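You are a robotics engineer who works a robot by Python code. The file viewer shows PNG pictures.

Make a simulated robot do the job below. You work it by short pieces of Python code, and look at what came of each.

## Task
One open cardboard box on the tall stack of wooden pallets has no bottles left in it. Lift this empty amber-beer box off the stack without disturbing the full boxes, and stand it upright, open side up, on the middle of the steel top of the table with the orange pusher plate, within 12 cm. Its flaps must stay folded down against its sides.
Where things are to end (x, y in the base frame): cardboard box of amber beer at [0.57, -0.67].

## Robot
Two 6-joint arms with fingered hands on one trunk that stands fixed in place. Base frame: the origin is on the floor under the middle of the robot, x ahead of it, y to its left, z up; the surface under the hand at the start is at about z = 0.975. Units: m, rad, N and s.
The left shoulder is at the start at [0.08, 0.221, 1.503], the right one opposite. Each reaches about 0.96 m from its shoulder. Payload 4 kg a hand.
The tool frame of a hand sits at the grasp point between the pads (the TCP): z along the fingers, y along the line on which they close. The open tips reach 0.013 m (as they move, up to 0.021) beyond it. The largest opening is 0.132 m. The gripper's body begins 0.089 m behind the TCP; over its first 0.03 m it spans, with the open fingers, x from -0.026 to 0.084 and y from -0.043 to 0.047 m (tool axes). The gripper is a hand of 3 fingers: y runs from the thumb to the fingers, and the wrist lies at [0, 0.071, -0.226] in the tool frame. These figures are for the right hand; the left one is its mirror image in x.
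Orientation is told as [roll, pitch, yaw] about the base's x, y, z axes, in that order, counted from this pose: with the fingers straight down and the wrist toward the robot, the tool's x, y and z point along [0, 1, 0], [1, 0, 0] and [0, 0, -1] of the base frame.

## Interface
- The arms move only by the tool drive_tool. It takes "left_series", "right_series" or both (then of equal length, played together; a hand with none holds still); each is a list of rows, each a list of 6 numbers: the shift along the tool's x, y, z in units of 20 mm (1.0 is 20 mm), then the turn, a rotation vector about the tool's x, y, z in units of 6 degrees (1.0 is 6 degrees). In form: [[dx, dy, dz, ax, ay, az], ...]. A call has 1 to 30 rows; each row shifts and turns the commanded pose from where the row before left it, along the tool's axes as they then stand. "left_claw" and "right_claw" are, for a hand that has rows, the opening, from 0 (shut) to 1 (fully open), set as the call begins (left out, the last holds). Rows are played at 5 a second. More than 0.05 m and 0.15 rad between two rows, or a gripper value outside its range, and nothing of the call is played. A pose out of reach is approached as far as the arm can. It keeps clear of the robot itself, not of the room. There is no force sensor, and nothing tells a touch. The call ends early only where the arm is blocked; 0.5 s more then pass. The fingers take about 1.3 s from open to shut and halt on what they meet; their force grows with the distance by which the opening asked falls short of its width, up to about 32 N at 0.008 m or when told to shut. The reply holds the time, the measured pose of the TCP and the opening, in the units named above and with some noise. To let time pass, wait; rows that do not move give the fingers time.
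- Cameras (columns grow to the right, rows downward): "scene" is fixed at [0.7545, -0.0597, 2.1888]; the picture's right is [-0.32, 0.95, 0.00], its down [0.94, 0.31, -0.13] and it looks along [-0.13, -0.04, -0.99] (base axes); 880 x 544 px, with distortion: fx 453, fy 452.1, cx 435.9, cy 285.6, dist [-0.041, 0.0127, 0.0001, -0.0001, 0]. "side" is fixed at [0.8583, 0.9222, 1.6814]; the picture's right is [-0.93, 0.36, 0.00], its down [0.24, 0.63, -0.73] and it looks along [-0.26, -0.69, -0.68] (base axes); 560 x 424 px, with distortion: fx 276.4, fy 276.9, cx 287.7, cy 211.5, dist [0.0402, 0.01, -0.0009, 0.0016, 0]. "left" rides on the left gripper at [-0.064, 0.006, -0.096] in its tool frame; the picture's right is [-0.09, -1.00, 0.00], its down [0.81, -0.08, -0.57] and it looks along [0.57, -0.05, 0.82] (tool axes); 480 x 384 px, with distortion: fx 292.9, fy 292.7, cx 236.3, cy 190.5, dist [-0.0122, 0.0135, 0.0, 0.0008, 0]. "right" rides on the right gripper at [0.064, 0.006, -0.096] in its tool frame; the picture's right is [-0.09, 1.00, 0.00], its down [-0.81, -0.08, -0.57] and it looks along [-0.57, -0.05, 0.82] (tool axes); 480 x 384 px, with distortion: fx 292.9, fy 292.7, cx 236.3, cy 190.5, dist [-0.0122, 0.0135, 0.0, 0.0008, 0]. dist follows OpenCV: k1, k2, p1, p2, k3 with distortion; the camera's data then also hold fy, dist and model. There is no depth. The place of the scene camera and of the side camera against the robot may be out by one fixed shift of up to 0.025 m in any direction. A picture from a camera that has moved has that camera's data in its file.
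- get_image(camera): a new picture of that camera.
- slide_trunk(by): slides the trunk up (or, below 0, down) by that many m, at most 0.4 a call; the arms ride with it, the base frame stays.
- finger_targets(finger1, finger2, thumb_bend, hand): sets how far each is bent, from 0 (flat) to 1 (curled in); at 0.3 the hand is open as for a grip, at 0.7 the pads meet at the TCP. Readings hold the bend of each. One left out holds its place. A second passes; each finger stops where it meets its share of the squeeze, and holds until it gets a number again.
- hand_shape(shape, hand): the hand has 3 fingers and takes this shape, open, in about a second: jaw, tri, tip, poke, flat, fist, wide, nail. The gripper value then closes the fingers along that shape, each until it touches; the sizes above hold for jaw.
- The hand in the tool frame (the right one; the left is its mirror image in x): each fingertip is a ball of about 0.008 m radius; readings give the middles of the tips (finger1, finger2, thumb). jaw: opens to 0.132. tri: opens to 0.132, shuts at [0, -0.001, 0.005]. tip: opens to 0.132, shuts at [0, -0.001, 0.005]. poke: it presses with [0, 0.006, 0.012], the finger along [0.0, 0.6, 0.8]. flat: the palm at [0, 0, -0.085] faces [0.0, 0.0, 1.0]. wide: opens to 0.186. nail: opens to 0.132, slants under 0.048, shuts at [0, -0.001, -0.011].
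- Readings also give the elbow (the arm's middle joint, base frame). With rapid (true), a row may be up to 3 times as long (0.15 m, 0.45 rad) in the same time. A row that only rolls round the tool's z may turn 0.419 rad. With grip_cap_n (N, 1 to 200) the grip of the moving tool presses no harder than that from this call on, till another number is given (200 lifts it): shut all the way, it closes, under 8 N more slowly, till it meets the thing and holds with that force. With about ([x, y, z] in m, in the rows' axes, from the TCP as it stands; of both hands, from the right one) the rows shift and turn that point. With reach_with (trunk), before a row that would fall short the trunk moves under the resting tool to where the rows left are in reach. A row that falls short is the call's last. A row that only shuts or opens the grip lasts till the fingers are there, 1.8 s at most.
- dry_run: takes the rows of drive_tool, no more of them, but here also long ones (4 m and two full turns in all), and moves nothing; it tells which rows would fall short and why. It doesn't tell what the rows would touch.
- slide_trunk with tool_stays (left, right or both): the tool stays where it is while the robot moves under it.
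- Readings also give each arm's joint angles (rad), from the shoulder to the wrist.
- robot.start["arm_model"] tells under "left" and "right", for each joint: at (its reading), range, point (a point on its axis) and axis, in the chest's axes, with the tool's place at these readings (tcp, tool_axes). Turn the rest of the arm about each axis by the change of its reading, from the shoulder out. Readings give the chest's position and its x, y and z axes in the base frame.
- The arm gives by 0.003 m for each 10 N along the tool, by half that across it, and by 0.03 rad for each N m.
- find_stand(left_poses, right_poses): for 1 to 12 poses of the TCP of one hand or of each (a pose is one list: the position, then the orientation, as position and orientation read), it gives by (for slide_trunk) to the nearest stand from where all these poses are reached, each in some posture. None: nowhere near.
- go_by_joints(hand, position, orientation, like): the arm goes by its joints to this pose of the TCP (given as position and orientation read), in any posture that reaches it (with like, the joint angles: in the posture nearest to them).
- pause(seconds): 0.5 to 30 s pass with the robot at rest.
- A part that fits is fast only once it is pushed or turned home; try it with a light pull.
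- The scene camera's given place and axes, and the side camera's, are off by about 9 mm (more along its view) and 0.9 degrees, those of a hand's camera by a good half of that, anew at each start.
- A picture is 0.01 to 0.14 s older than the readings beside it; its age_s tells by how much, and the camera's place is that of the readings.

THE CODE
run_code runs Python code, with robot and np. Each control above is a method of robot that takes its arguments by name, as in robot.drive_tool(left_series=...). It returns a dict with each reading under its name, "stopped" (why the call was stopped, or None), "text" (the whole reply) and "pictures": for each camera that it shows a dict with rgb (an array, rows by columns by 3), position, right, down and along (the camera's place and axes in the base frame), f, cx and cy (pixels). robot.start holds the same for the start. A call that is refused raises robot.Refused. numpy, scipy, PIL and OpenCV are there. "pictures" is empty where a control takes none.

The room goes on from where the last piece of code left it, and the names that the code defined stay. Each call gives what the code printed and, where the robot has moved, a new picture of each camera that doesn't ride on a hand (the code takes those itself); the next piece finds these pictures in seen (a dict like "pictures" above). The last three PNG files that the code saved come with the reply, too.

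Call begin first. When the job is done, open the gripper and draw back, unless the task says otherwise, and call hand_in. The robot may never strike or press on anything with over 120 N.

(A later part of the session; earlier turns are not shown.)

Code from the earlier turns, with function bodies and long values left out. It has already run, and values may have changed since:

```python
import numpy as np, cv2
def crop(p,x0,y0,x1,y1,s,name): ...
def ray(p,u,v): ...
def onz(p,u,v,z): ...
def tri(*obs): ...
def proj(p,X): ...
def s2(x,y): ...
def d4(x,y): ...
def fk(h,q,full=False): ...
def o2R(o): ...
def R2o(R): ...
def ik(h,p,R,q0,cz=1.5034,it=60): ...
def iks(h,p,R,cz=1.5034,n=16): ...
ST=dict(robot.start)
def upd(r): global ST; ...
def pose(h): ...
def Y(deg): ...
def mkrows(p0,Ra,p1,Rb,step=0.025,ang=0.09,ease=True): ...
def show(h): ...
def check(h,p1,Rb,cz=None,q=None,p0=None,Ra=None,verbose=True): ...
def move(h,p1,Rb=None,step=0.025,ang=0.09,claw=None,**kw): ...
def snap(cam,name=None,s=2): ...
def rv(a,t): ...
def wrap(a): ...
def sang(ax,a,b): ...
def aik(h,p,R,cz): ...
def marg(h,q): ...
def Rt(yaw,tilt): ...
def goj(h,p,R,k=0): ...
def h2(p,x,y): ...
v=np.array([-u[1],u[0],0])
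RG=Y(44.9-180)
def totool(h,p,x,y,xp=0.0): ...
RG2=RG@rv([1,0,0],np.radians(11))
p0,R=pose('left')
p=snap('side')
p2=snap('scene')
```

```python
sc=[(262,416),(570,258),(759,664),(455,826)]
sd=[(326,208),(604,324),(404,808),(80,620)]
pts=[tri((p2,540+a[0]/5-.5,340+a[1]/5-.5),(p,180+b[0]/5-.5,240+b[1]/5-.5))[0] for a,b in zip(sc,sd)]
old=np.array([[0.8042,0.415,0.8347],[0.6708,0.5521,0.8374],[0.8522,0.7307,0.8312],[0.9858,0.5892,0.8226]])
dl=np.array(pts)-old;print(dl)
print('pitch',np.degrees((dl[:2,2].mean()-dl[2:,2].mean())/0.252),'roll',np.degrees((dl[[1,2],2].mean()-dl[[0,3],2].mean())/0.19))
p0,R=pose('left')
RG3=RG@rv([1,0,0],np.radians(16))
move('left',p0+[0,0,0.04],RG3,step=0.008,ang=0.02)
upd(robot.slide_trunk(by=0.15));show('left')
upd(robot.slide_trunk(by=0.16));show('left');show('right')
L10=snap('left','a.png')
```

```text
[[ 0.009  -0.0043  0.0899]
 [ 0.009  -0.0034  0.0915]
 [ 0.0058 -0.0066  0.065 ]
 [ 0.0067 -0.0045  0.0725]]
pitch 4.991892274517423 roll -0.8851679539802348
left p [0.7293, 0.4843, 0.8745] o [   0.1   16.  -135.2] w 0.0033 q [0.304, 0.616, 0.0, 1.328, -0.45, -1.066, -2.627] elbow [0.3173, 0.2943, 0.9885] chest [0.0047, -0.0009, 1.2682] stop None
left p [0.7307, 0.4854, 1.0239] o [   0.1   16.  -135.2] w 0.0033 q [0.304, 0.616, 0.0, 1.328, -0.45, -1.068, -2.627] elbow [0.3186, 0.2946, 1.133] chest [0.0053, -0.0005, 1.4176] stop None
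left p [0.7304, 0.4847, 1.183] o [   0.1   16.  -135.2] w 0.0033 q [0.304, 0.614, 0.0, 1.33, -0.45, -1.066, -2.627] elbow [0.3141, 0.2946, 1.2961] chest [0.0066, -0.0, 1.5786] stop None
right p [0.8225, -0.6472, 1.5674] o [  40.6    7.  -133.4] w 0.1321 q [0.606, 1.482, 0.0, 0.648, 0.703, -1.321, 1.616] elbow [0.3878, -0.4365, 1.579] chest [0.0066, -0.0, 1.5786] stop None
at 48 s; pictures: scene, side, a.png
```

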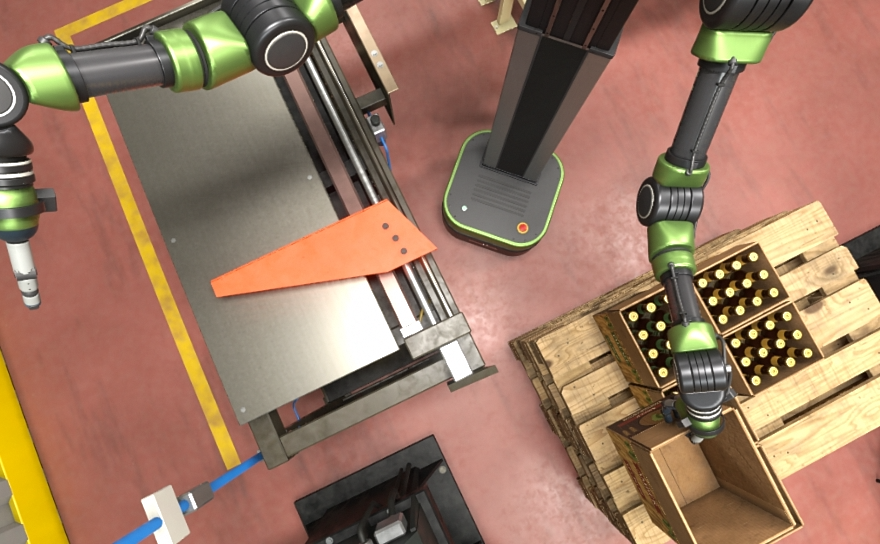

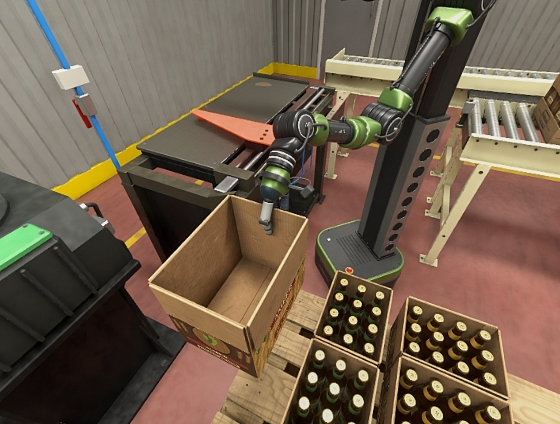

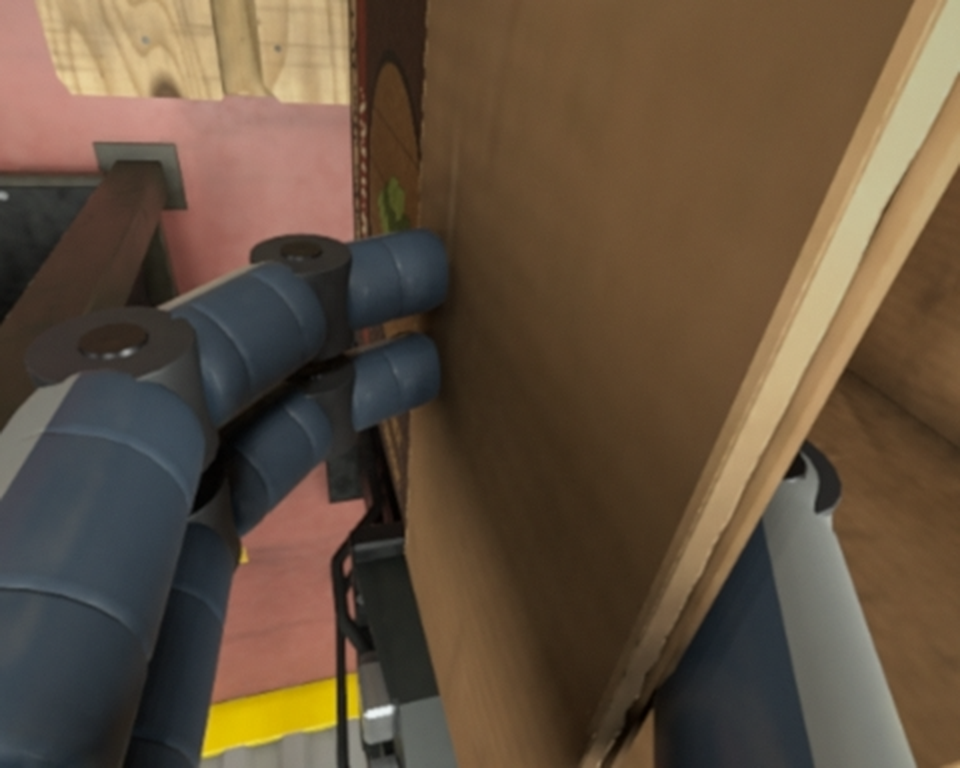

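```python
def RL(th): return Y(th-180)@rv([1,0,0],np.radians(16))
def RR(th,t,lean=16): return Y(th-90)@rv([0,1,0],np.radians(t))@rv([1,0,0],np.radians(lean))
def uv(th):
    u=np.array([np.cos(np.radians(th)),np.sin(np.radians(th)),0]);return u,np.array([-u[1],u[0],0])
res=[];cz=1.578;up=np.array([0,0,0.10])
for th in(-20,-10,0,10,20,30):
  u,v=uv(th)
  for x in(0.65,0.7,0.75,0.8):
    for y in(-0.1,-0.05,0,0.05,0.1,0.15,0.2):
      for tr in(0,10):
        c=np.array([x,y,1.25])
        a=[aik('left',c-0.127*u+k*up,RL(th),cz) for k in(0,1)];b=[aik('right',c-0.096*v+k*up,RR(th,tr),cz) for k in(0,1)]
        if all(a) and all(b) and a[0][0][6]<0: res.append((round(min([marg('left',i[0]) for i in a]+[marg('right',i[0]) for i in b]),3),th,x,y,tr,a[1][0],b[1][0]))
res.sort(key=lambda t:-t[0])
for t in(0,10):
    for r_ in [r for r in res if r[4]==t][:6]: print(r_)
for th in(-45,-60):
 u,v=uv(th)
 for t in(0,10):
  for z in(1.15,1.27):
    print(th,t,z,aik('right',np.array([0.57,-0.67,z])-0.096*v,RR(th,t),1.578)[:1],aik('right',np.array([0.57,-0.67,z])-0.096*v,RR(th,t),1.5)[:1])
```

```text
(np.float64(0.152), 10, 0.75, 0, 0, array([-0.5653,  0.6356,  0.    ,  1.8452, -0.5933, -1.6397, -2.7144]), array([ 0.0007,  1.2528,  0.    ,  0.5679,  1.0168, -1.8547,  1.6891]))
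(np.float64(0.134), 0, 0.75, 0, 0, array([-0.489 ,  0.5887,  0.    ,  1.9416, -0.3993, -1.6119, -2.8683]), array([ 0.0059,  1.061 ,  0.    ,  0.966 ,  1.029 , -1.8261,  1.9574]))
(np.float64(0.133), 10, 0.7, 0.1, 0, array([-0.4212,  0.4775,  0.    ,  2.1708, -0.4907, -1.7425, -2.869 ]), array([-0.1499,  1.0493,  0.    ,  0.9903,  1.0386, -1.8467,  1.9597]))
(np.float64(0.128), 0, 0.75, -0.05, 0, array([-0.5787,  0.6349,  0.    ,  1.8467, -0.4694, -1.5902, -2.7995]), array([ 0.0804,  1.0689,  0.    ,  0.9496,  1.0496, -1.8796,  1.9144]))
(np.float64(0.125), 20, 0.7, 0.1, 0, array([-0.5019,  0.5266,  0.    ,  2.0697, -0.6879, -1.7698, -2.7335]), array([-0.1561,  1.2293,  0.    ,  0.6169,  1.0259, -1.8825,  1.7025]))
(np.float64(0.111), -10, 0.75, -0.1, 0, array([-0.5834,  0.6464,  0.    ,  1.823 , -0.3348, -1.5378, -2.8908]), array([ 0.1581,  0.9601,  0.    ,  1.175 ,  1.0465, -1.8644,  2.0641]))
(np.float64(0.22), 0, 0.8, -0.1, 10, array([-0.6045,  0.7726,  0.    ,  1.5628, -0.4921, -1.4685, -2.7166]), array([ 0.1505,  1.1558,  0.    ,  0.7606,  1.0235, -1.7876,  1.6389]))
(np.float64(0.211), 0, 0.8, -0.05, 10, array([-0.5276,  0.7167,  0.    ,  1.6778, -0.4306, -1.4974, -2.7914]), array([ 0.0785,  1.1288,  0.    ,  0.8163,  1.0101, -1.7455,  1.7   ]))
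(np.float64(0.211), 10, 0.75, 0.05, 10, array([-0.475 ,  0.5904,  0.    ,  1.9379, -0.526 , -1.6515, -2.7853]), array([-0.0644,  1.0831,  0.    ,  0.911 ,  1.0282, -1.7957,  1.727 ]))
(np.float64(0.201), 20, 0.7, 0.15, 10, array([-0.3947,  0.4905,  0.    ,  2.1439, -0.6083, -1.7677, -2.8007]), array([-0.219 ,  1.1013,  0.    ,  0.8736,  1.0308, -1.8012,  1.7005]))
(np.float64(0.161), 0, 0.75, -0.05, 10, array([-0.5787,  0.6349,  0.    ,  1.8467, -0.4694, -1.5902, -2.7995]), array([ 0.0847,  0.9538,  0.    ,  1.1781,  1.0489, -1.8466,  1.8612]))
(np.float64(0.15), 10, 0.75, 0, 10, array([-0.5653,  0.6356,  0.    ,  1.8452, -0.5933, -1.6397, -2.7144]), array([ 0.0096,  1.0778,  0.    ,  0.922 ,  1.0512, -1.8566,  1.6969]))
-45 0 1.15 [] [array([ 1.0742,  1.0692,  0.    ,  0.5916,  0.9751, -1.8614,  1.4841])]
-45 0 1.27 [array([ 1.074 ,  1.0791,  0.    ,  0.6939,  1.0064, -1.9228,  1.5831])] [array([ 1.0736,  1.1495,  0.    ,  0.7802,  1.0621, -2.0028,  1.729 ])]
-45 10 1.15 [array([ 1.0894,  0.8898,  0.    ,  0.7089,  0.9806, -1.7434,  1.2819])] [array([ 1.089 ,  0.9   ,  0.    ,  0.9165,  1.0239, -1.8608,  1.4705])]
-45 10 1.27 [array([ 1.0888,  0.9304,  0.    ,  0.9815,  1.0506, -1.9091,  1.557 ])] [array([ 1.0885,  1.0174,  0.    ,  1.0443,  1.1023, -1.9801,  1.6988])]
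-60 0 1.15 [array([ 1.0892,  0.772 ,  0.    ,  0.9391,  0.9829, -1.685 ,  1.6653])] [array([ 1.0888,  0.8091,  0.    ,  1.099 ,  1.0109, -1.7919,  1.8332])]
-60 0 1.27 [array([ 1.0886,  0.8472,  0.    ,  1.153 ,  1.0304, -1.8399,  1.9141])] [array([ 1.0882,  0.9439,  0.    ,  1.2055,  1.0713, -1.9139,  2.0501])]
-60 10 1.15 [array([ 1.0916,  0.6488,  0.    ,  1.1518,  0.9842, -1.6392,  1.5935])] [array([ 1.0912,  0.7013,  0.    ,  1.2904,  1.0036, -1.7433,  1.7549])]
-60 10 1.27 [array([ 1.091 ,  0.7451,  0.    ,  1.3394,  1.0192, -1.7924,  1.8352])] [array([ 1.0906,  0.85  ,  0.    ,  1.3887,  1.0545, -1.8708,  1.9728])]
at 48 s; pictures: none, as the robot has not moved
```

```python
TH=5;u,v=uv(TH);C=np.array([0.76,0.0,1.255])
pL=C-0.127*u
p0,R=pose('left')
p1=np.array([0.71,0.44,1.255])
e,q=check('left',p1,RL(42));e,q=check('left',pL,RL(TH),q=q,p0=p1,Ra=RL(42))
print(min(marg('left',aik('left',a,b,1.578)[0]) for a,b in mkrows(p1,RL(42),pL,RL(TH))[1]))
move('left',p1,RL(42),step=0.012,ang=0.03)
move('left',pL,RL(TH),step=0.018,ang=0.04)
L11=snap('left','a.png')
```

```text
check left err 0.0003 jump 0.067 q [ 0.2457  0.6023  0.      1.5592 -0.4186 -1.2722 -2.724 ]
check left err 0.0003 jump 0.043 q [-0.5192  0.4612  0.      1.8079 -0.4978 -1.411  -2.6838]
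0.24911272989416355
left p [0.7102, 0.4412, 1.2558] o [   0.1   15.7 -138. ] w 0.0033 q [0.25, 0.602, 0.0, 1.581, -0.408, -1.29, -2.733] elbow [0.3165, 0.282, 1.2907] chest [0.0062, -0.0002, 1.5787] stop None
left p [0.632, -0.0119, 1.2541] o [  -0.1   16.1 -175.2] w 0.0033 q [-0.522, 0.454, 0.0, 1.831, -0.499, -1.417, -2.69] elbow [0.2502, 0.1201, 1.2565] chest [0.0062, -0.0024, 1.5797] stop None
at 57 s; pictures: scene, side, a.png
```

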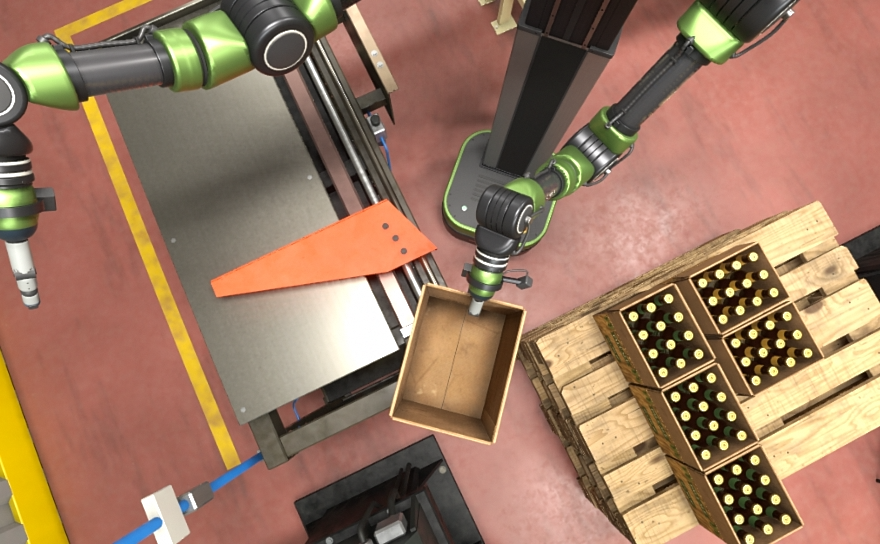

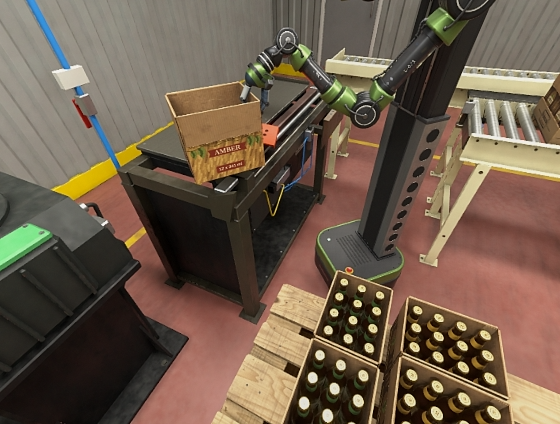

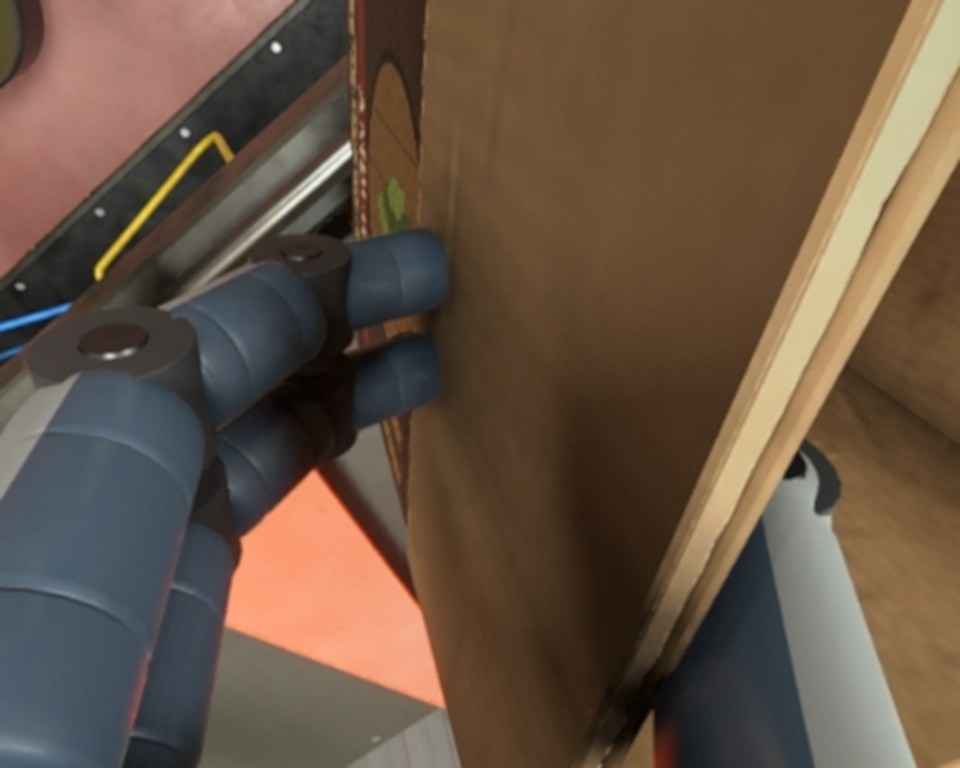

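```python
TR=8
RRh=RR(TH,TR)
pR=C-0.096*v
w1=np.array([0.77,-0.30,1.40]);w2=np.array([pR[0],pR[1],1.375])
e,q=check('right',w1,RR(-10,TR));e,q=check('right',w2,RRh,q=q,p0=w1,Ra=RR(-10,TR))
pr,Rr=pose('right')
print([round(marg('right',aik('right',a,b,1.579)[0]),2) if aik('right',a,b,1.579) else None for a,b in mkrows(pr,Rr,w1,RR(-10,TR))[1]])
print([round(marg('right',aik('right',a,b,1.579)[0]),2) if aik('right',a,b,1.579) else None for a,b in mkrows(w1,RR(-10,TR),w2,RRh)[1]])
if e<0.002:
    move('right',w1,RR(-10,TR),claw=0.45)
    R1=snap('right','a.png')
    move('right',w2,RRh,step=0.015,ang=0.05)
    R2=snap('right','b.png')
    show('left')
```

```text
check right err 0.0002 jump 0.067 q [ 0.3048  1.1324  0.      0.9616  1.0617 -1.8808  1.837 ]
check right err 0.0002 jump 0.033 q [ 0.0083  1.0987  0.      0.9538  1.0397 -1.8335  1.8154]
[np.float64(0.56), np.float64(0.59), np.float64(0.64), np.float64(0.57), np.float64(0.51), np.float64(0.46), np.float64(0.42), np.float64(0.37), np.float64(0.33), np.float64(0.3), np.float64(0.27), np.float64(0.24), np.float64(0.21), np.float64(0.19), np.float64(0.17), np.float64(0.15), np.float64(0.14), np.float64(0.13), np.float64(0.13)]
[np.float64(0.13), np.float64(0.13), np.float64(0.12), np.float64(0.13), np.float64(0.13), np.float64(0.13), np.float64(0.14), np.float64(0.14), np.float64(0.15), np.float64(0.16), np.float64(0.17), np.float64(0.17)]
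right p [0.7678, -0.3001, 1.3999] o [  8.4  15.8 -97.6] w 0.0589 q [0.307, 1.119, 0.0, 1.012, 1.072, -1.897, 1.861] elbow [0.4162, -0.3297, 1.4468] chest [0.0069, -0.0022, 1.5787] stop None
right p [0.7701, -0.0949, 1.376] o [  8.   15.8 -82.8] w 0.0589 q [0.007, 1.101, 0.0, 0.972, 1.042, -1.841, 1.831] elbow [0.4295, -0.2226, 1.4421] chest [0.0068, -0.0022, 1.5786] stop None
left p [0.6321, -0.0115, 1.2542] o [   0.1   16.1 -175.2] w 0.0033 q [-0.525, 0.454, 0.0, 1.829, -0.501, -1.417, -2.688] elbow [0.2527, 0.1227, 1.2587] chest [0.0068, -0.0022, 1.5786] stop None
at 65 s; pictures: scene, side, a.png, b.png
```

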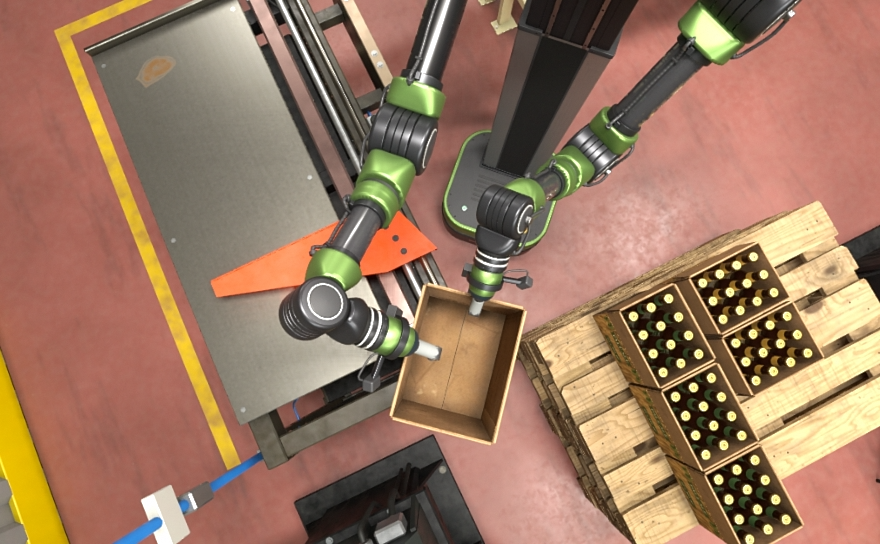

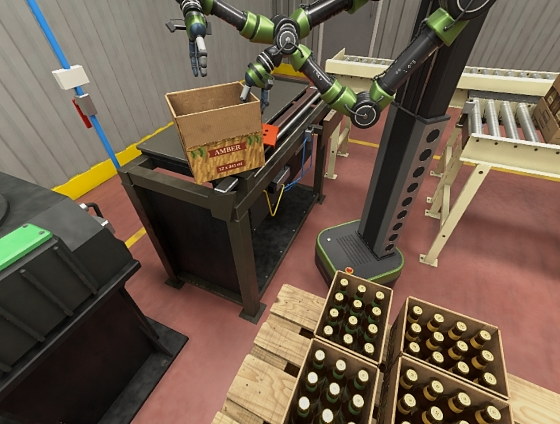

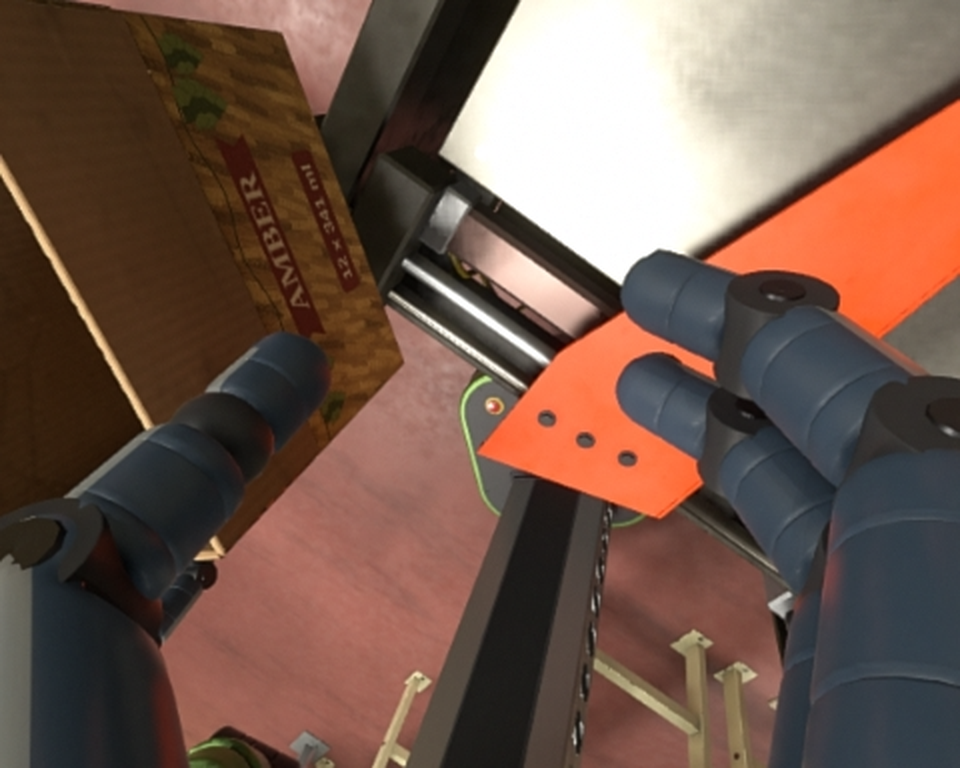

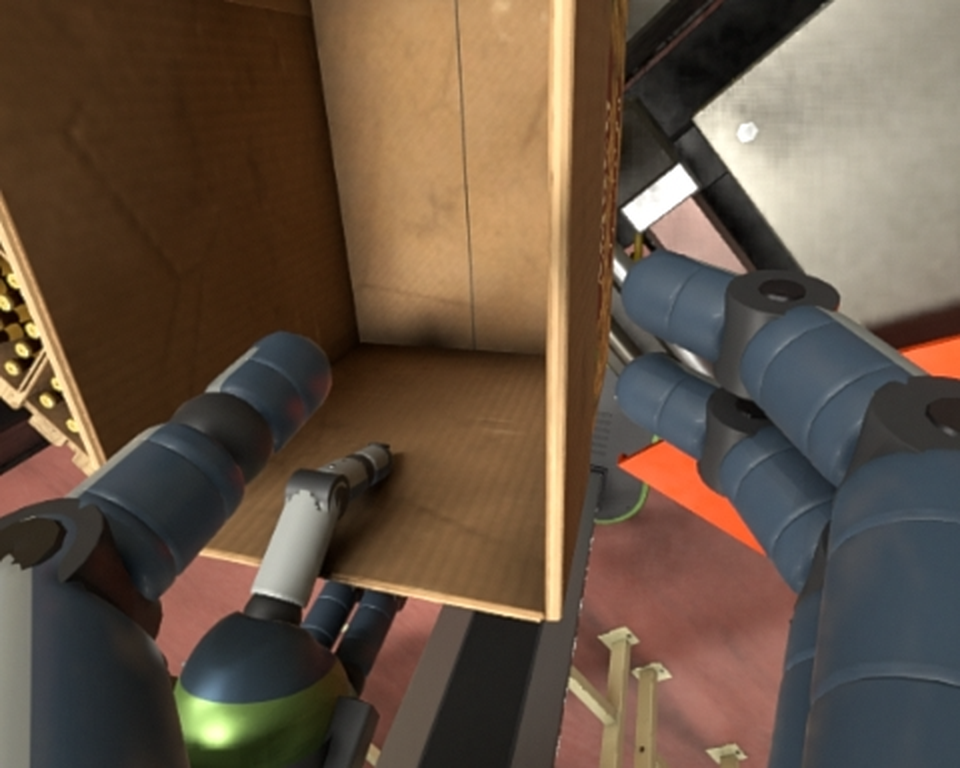

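```python
def plane(p,a,b):
    o,d1=ray(*h2(p,*a));_,d2=ray(*h2(p,*b));n=np.cross(d1,d2);n/=np.linalg.norm(n);return n,n@o
n1,d1=plane(R1,(0,165),(148,425));n2,d2=plane(R2,(562,0),(554,615))
for s in(-0.12,0,0.12):
    X=np.linalg.solve(np.array([n1,n2,u]),[d1,d2,u@C+s]);print(s,X,'v',(X-C)@v)
X,e=tri(h2(R1,218,553),h2(R2,548,615));print('A',X,e,(X-C)@u,(X-C)@v)
t,R=pose('right')
print(proj(R2,[t+R@np.array(f) for f in ST['right_fingertips']])*2)
print('pusher corner',tri(h2(R1,478,454),h2(R2,620,465)))
print('table corner',tri(h2(R1,439,153),h2(R2,694,119)))
p2=snap('scene');crop(p2,340,240,560,460,4,'a.png')
p=snap('side');crop(p,140,0,320,200,5,'b.png')
```

```text
-0.12 [ 0.6497 -0.1156  1.329 ] v -0.10557588683941159
0 [ 0.7692 -0.1048  1.3266] v -0.10523338323884804
0.12 [ 0.8887 -0.094   1.3241] v -0.10489087963828456
A [ 0.6483 -0.113   1.3274] [np.float64(0.0010800099084642507), np.float64(0.0010800099084643557)] -0.12116325702781049 -0.10281849647041012
[[658.4089 291.3053]
 [642.0394 393.1071]
 [285.4879 378.8073]]
pusher corner (array([ 0.5185, -0.1381,  1.0439]), [np.float64(0.001460350548122511), np.float64(0.0014603505481224676)])
table corner (array([ 0.7918, -0.1468,  0.9874]), [np.float64(0.00031703669517888557), np.float64(0.0003170366951786956)])
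at 65 s; pictures: a.png, b.png
```

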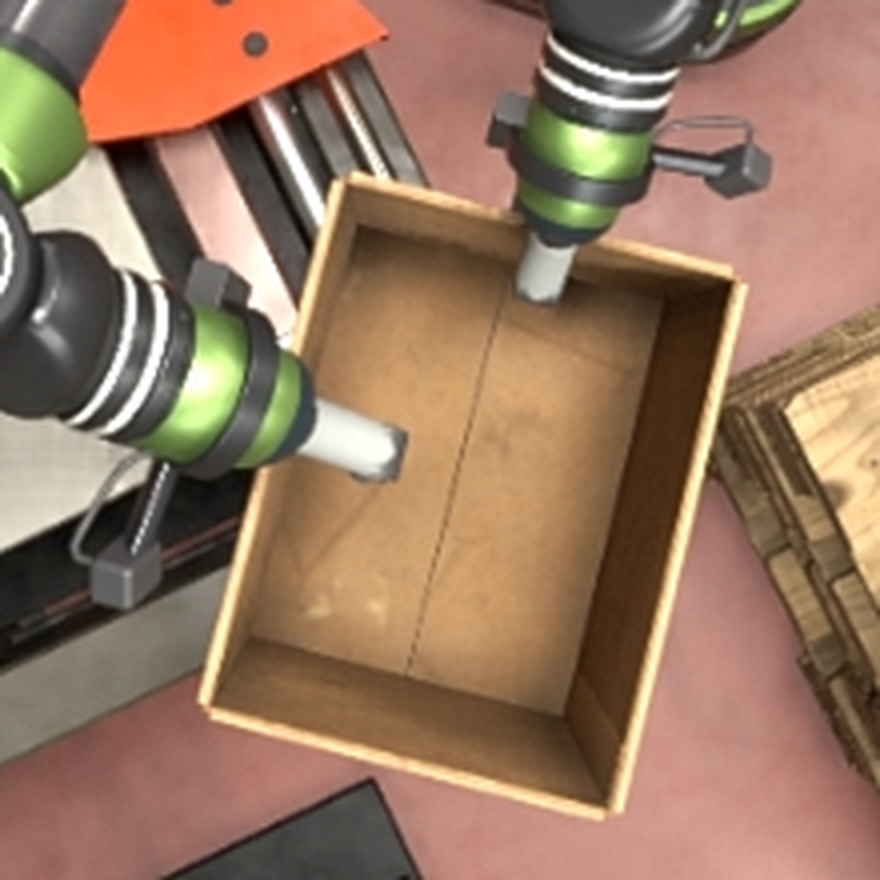

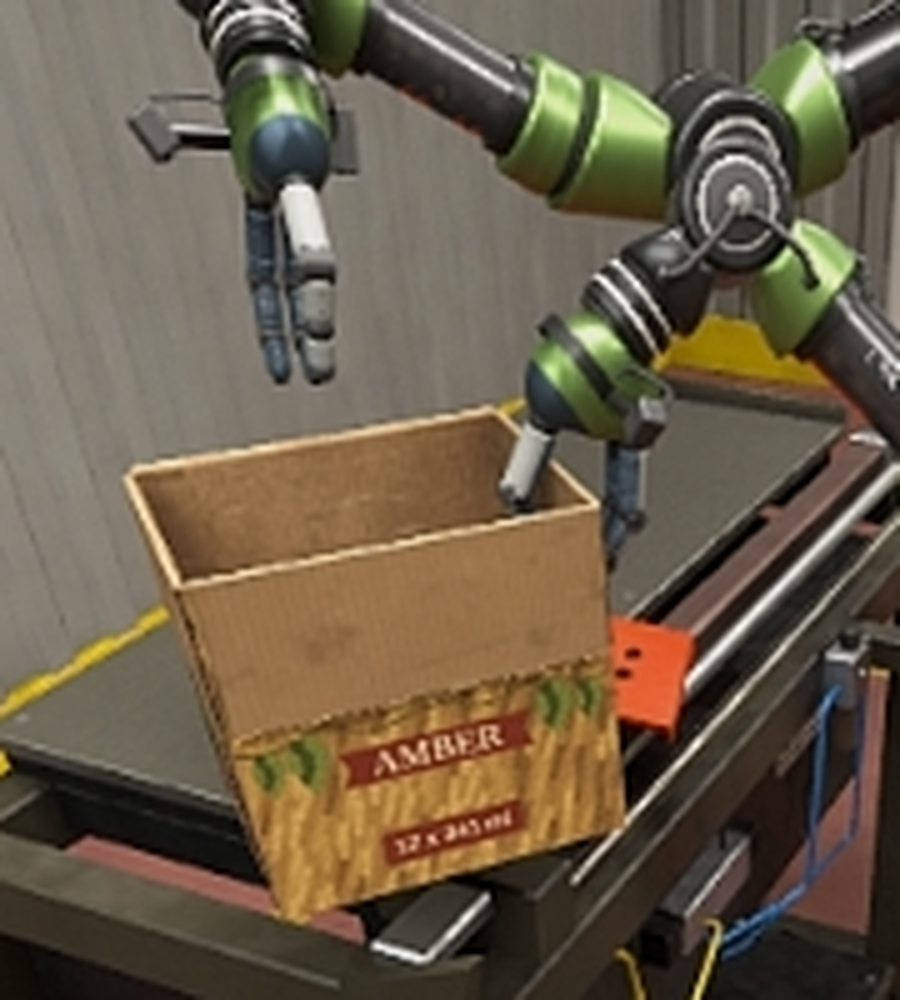

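```python
pR=C+0.004*u-0.104*v
move('right',[pR[0],pR[1],1.36],RRh,step=0.01)
move('right',[pR[0],pR[1],1.258],RRh,step=0.012)
R3=snap('right','a.png')
snap('left','b.png')
p=snap('side');crop(p,140,0,320,200,5,'c.png')
```

```text
right p [0.7733, -0.1026, 1.3589] o [  8.7  16.  -82.7] w 0.0589 q [0.021, 1.084, 0.0, 0.955, 1.04, -1.829, 1.789] elbow [0.43, -0.2262, 1.438] chest [0.0069, -0.0024, 1.5786] stop None
right p [0.7735, -0.104, 1.2581] o [  8.5  15.5 -82.7] w 0.0589 q [0.021, 0.979, 0.0, 0.867, 1.0, -1.73, 1.621] elbow [0.4142, -0.2277, 1.3998] chest [0.0067, -0.0022, 1.5786] stop None
at 69 s; pictures: scene, side, a.png, b.png, c.png
```

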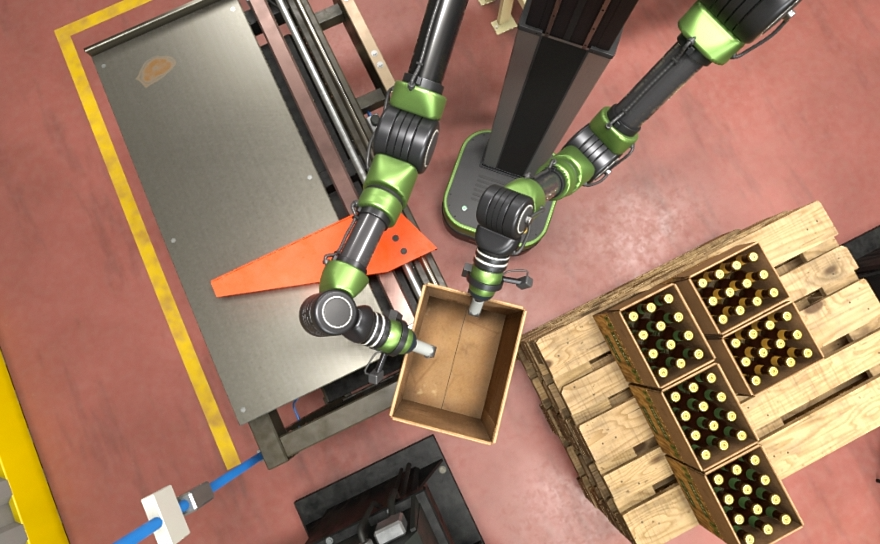

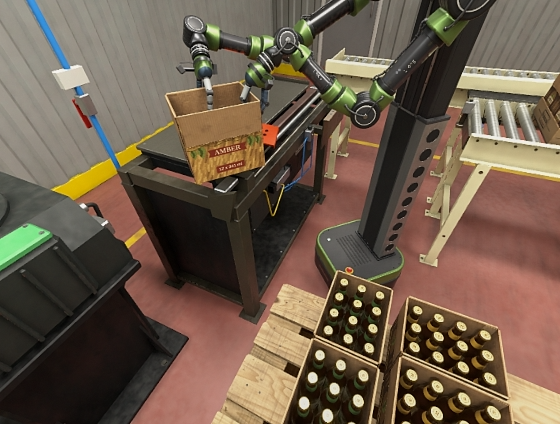

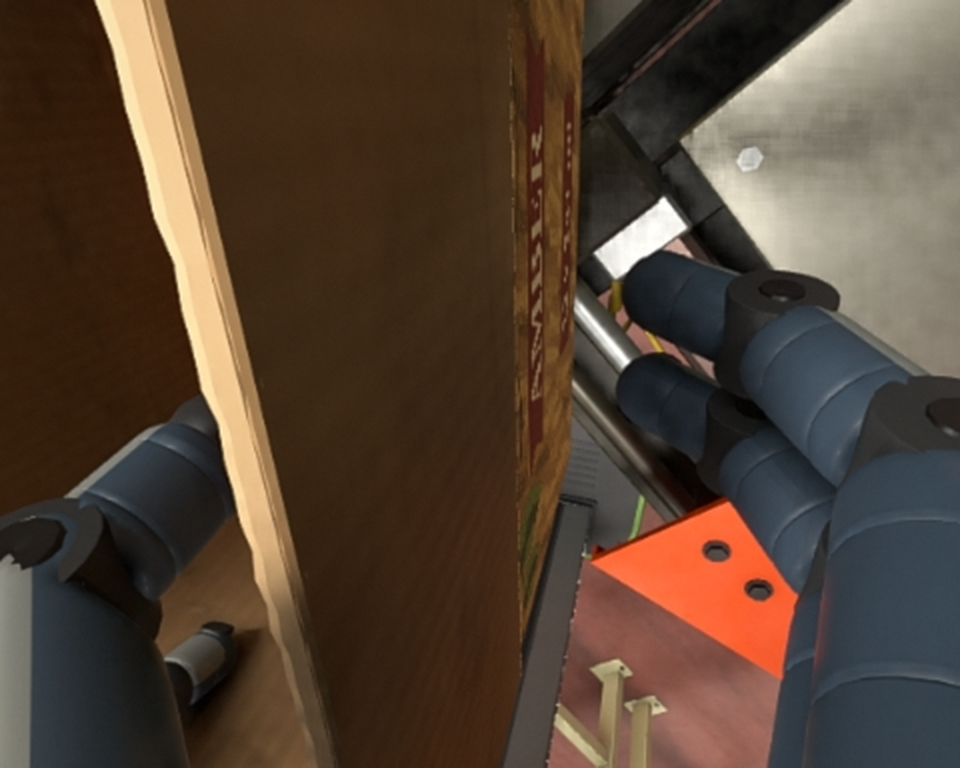

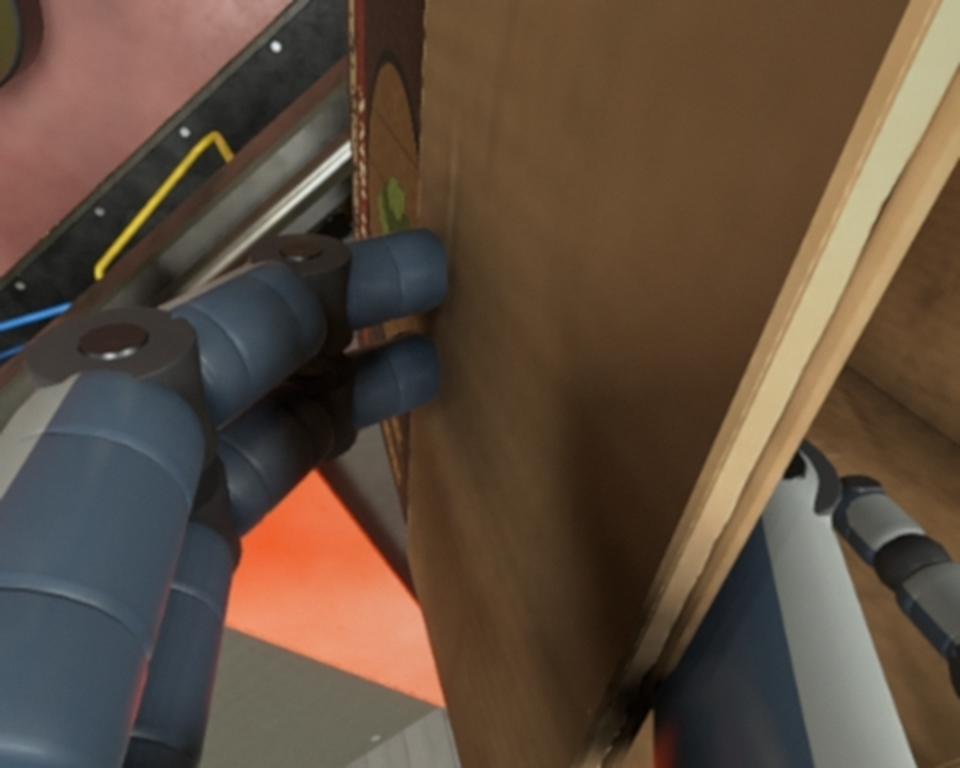

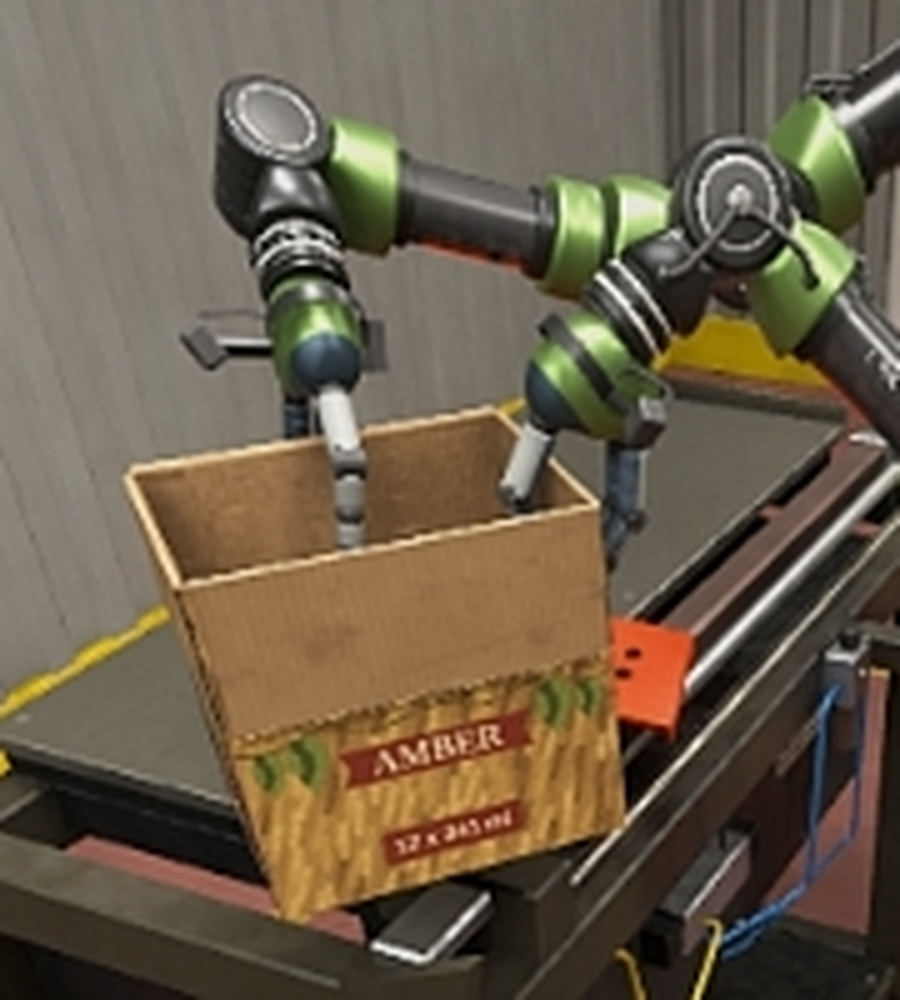

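```python
n2,d2=plane(R2,(574,0),(561,615));n3,d3=plane(R3,(172,0),(335,768))
t,R=pose('right')
X=np.linalg.solve(np.array([n2,n3,u]),[d2,d3,u@t]);print(X,'rel',(X-t)@v,(X-t)[2],R.T@(X-t))
r=upd(robot.drive_tool(right_series=[[0]*6]*4,right_claw=0.2));print(ST['right_bend'],ST['right_fingertips'],ST['right_grip_width'])
r=upd(robot.drive_tool(right_series=[[0]*6]*8,right_claw=0.0));print(ST['right_bend'],ST['right_fingertips'],ST['right_grip_width']);show('right');show('left')
R4=snap('right','a.png')
snap('left','b.png');
```

```text
[ 0.7737 -0.1068  1.3255] rel -0.002860673442015093 0.0673978273923641 [ 0.0096 -0.0152 -0.065 ]
[0.62, 0.62, 0.62] [[0.012, 0.0209, 0.0052], [-0.012, 0.0211, 0.0052], [0.0004, -0.0222, 0.004]] 0.0276
[0.69, 0.7, 0.72] [[0.013, 0.0104, 0.0039], [-0.0119, 0.0105, 0.0042], [0.0, -0.0077, 0.0029]] 0.005
right p [0.7735, -0.1039, 1.2577] o [  8.5  15.4 -82.7] w 0.005 q [0.019, 0.977, 0.0, 0.871, 0.995, -1.73, 1.623] elbow [0.4097, -0.223, 1.4011] chest [0.0067, -0.0022, 1.5786] stop None
left p [0.6322, -0.0117, 1.2545] o [  -0.1   16.1 -175.4] w 0.0033 q [-0.525, 0.454, 0.0, 1.831, -0.503, -1.415, -2.69] elbow [0.2527, 0.1227, 1.2587] chest [0.0067, -0.0022, 1.5786] stop None
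at 74 s; pictures: scene, side, a.png, b.png
```

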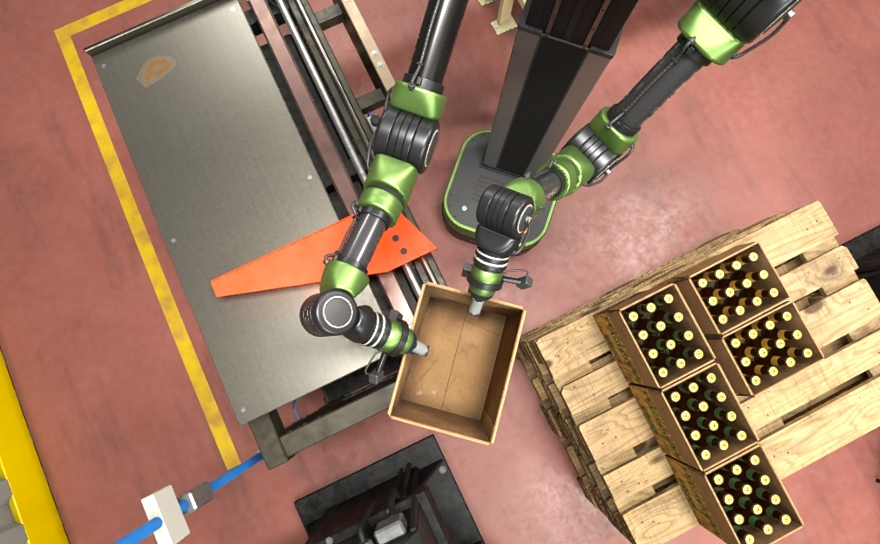

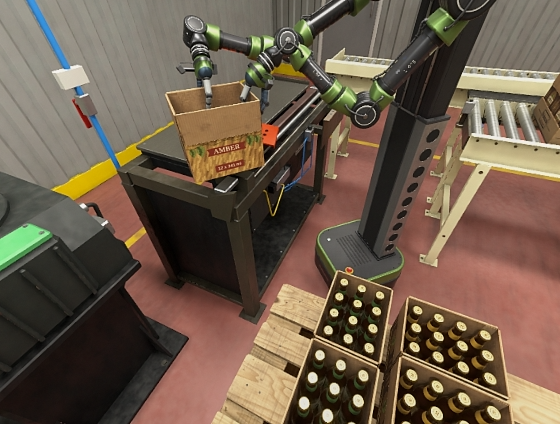

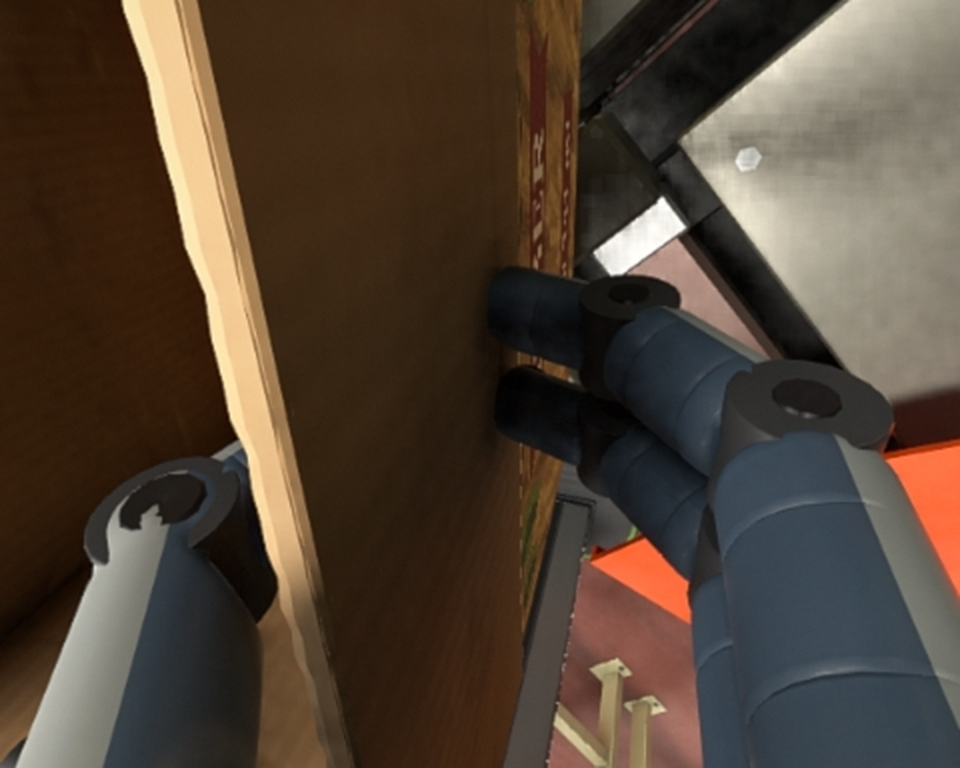

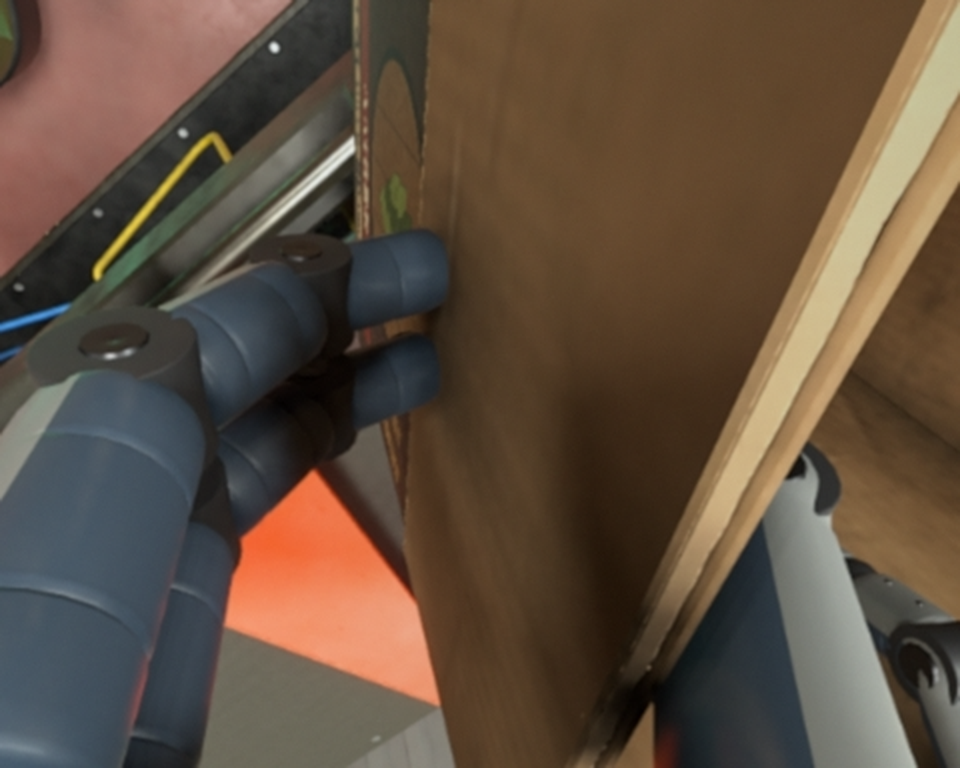

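```python
r=upd(robot.drive_tool(left_series=[[0]*6]*6,left_claw=0.15));print(ST['left_grip_width'],ST['right_bend'],ST['right_fingertips'],ST['right_grip_width'])
R5=snap('right','a.png')
snap('left','b.png');
```

```text
0.0201 [0.69, 0.69, 0.72] [[0.013, 0.0104, 0.0039], [-0.0119, 0.0105, 0.0042], [0.0, -0.0077, 0.0029]] 0.0054
at 76 s; pictures: scene, side, a.png, b.png
```

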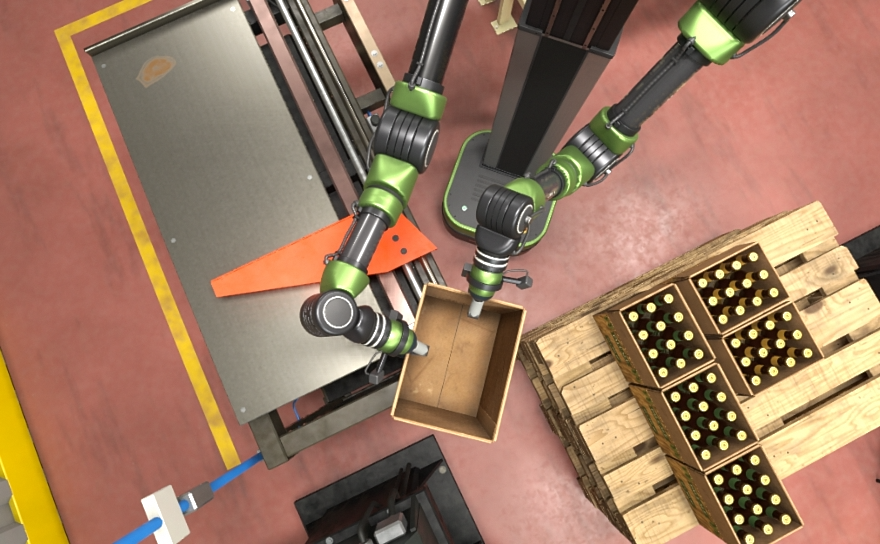

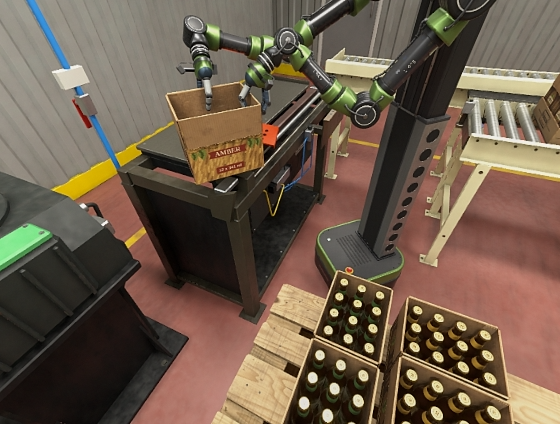

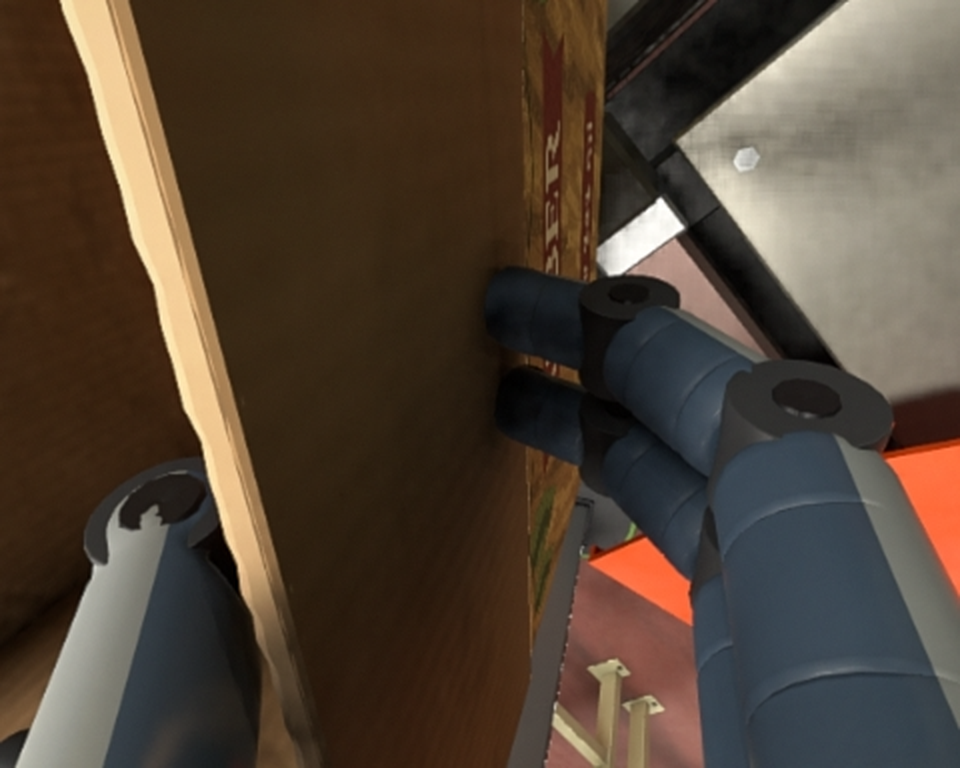

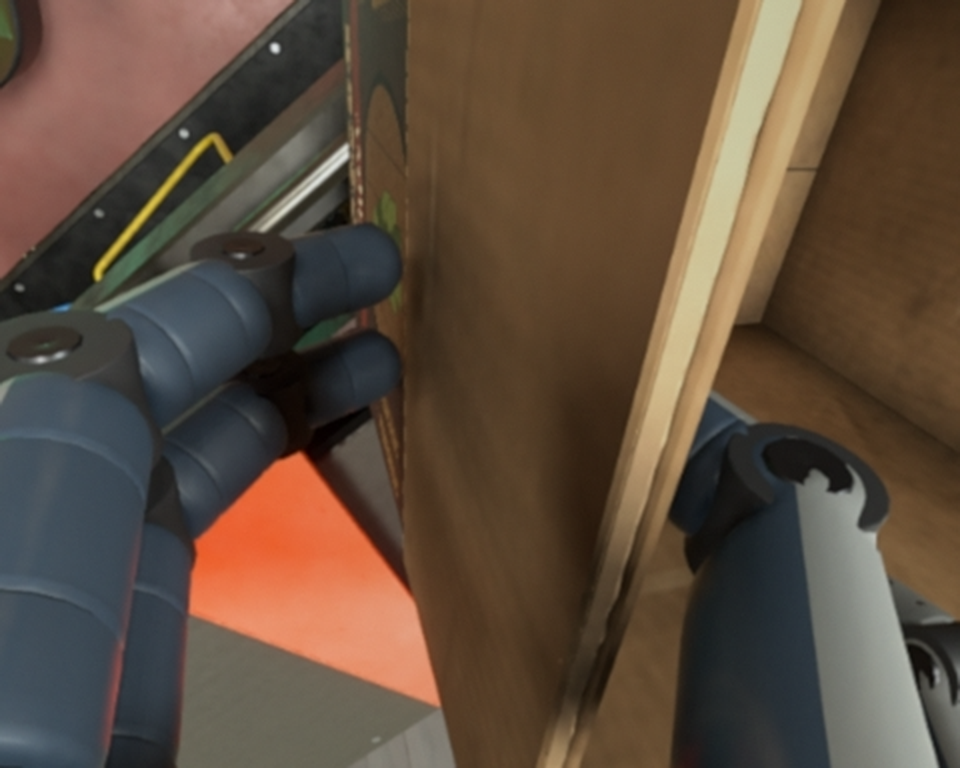

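```python
r=upd(robot.drive_tool(left_series=[[0]*6]*5,left_claw=0.45))
p0,R=pose('left')
move('left',p0+[0,0,0.115]-0.003*u,RL(TH),step=0.012)
snap('left','b.png')
e,q=check('left',[0.60,0.33,1.38],RL(35))
if e<0.002: move('left',[0.60,0.33,1.38],RL(35),step=0.025)
show('right')
R6=snap('right','a.png')
p=snap('side');crop(p,140,0,320,200,5,'c.png')
```

```text
left p [0.6293, -0.0118, 1.3678] o [  -0.1   16.  -174.8] w 0.059 q [-0.532, 0.654, 0.0, 1.899, -0.51, -1.658, -2.81] elbow [0.3041, 0.0901, 1.3009] chest [0.0069, -0.0024, 1.5786] stop None
check left err 0.0003 jump 0.049 q [ 0.0869  0.5677  0.      2.1308 -0.4372 -1.7725 -2.9226]
left p [0.6006, 0.3296, 1.3801] o [   0.2   15.7 -145.1] w 0.059 q [0.087, 0.572, 0.0, 2.15, -0.429, -1.791, -2.929] elbow [0.3133, 0.2399, 1.2826] chest [0.007, 0.0001, 1.5787] stop None
right p [0.774, -0.1026, 1.2581] o [  8.4  15.2 -82.7] w 0.0053 q [0.019, 0.979, 0.0, 0.869, 0.993, -1.731, 1.621] elbow [0.4097, -0.223, 1.4011] chest [0.007, 0.0001, 1.5787] stop None
at 85 s; pictures: scene, side, b.png, a.png, c.png
```

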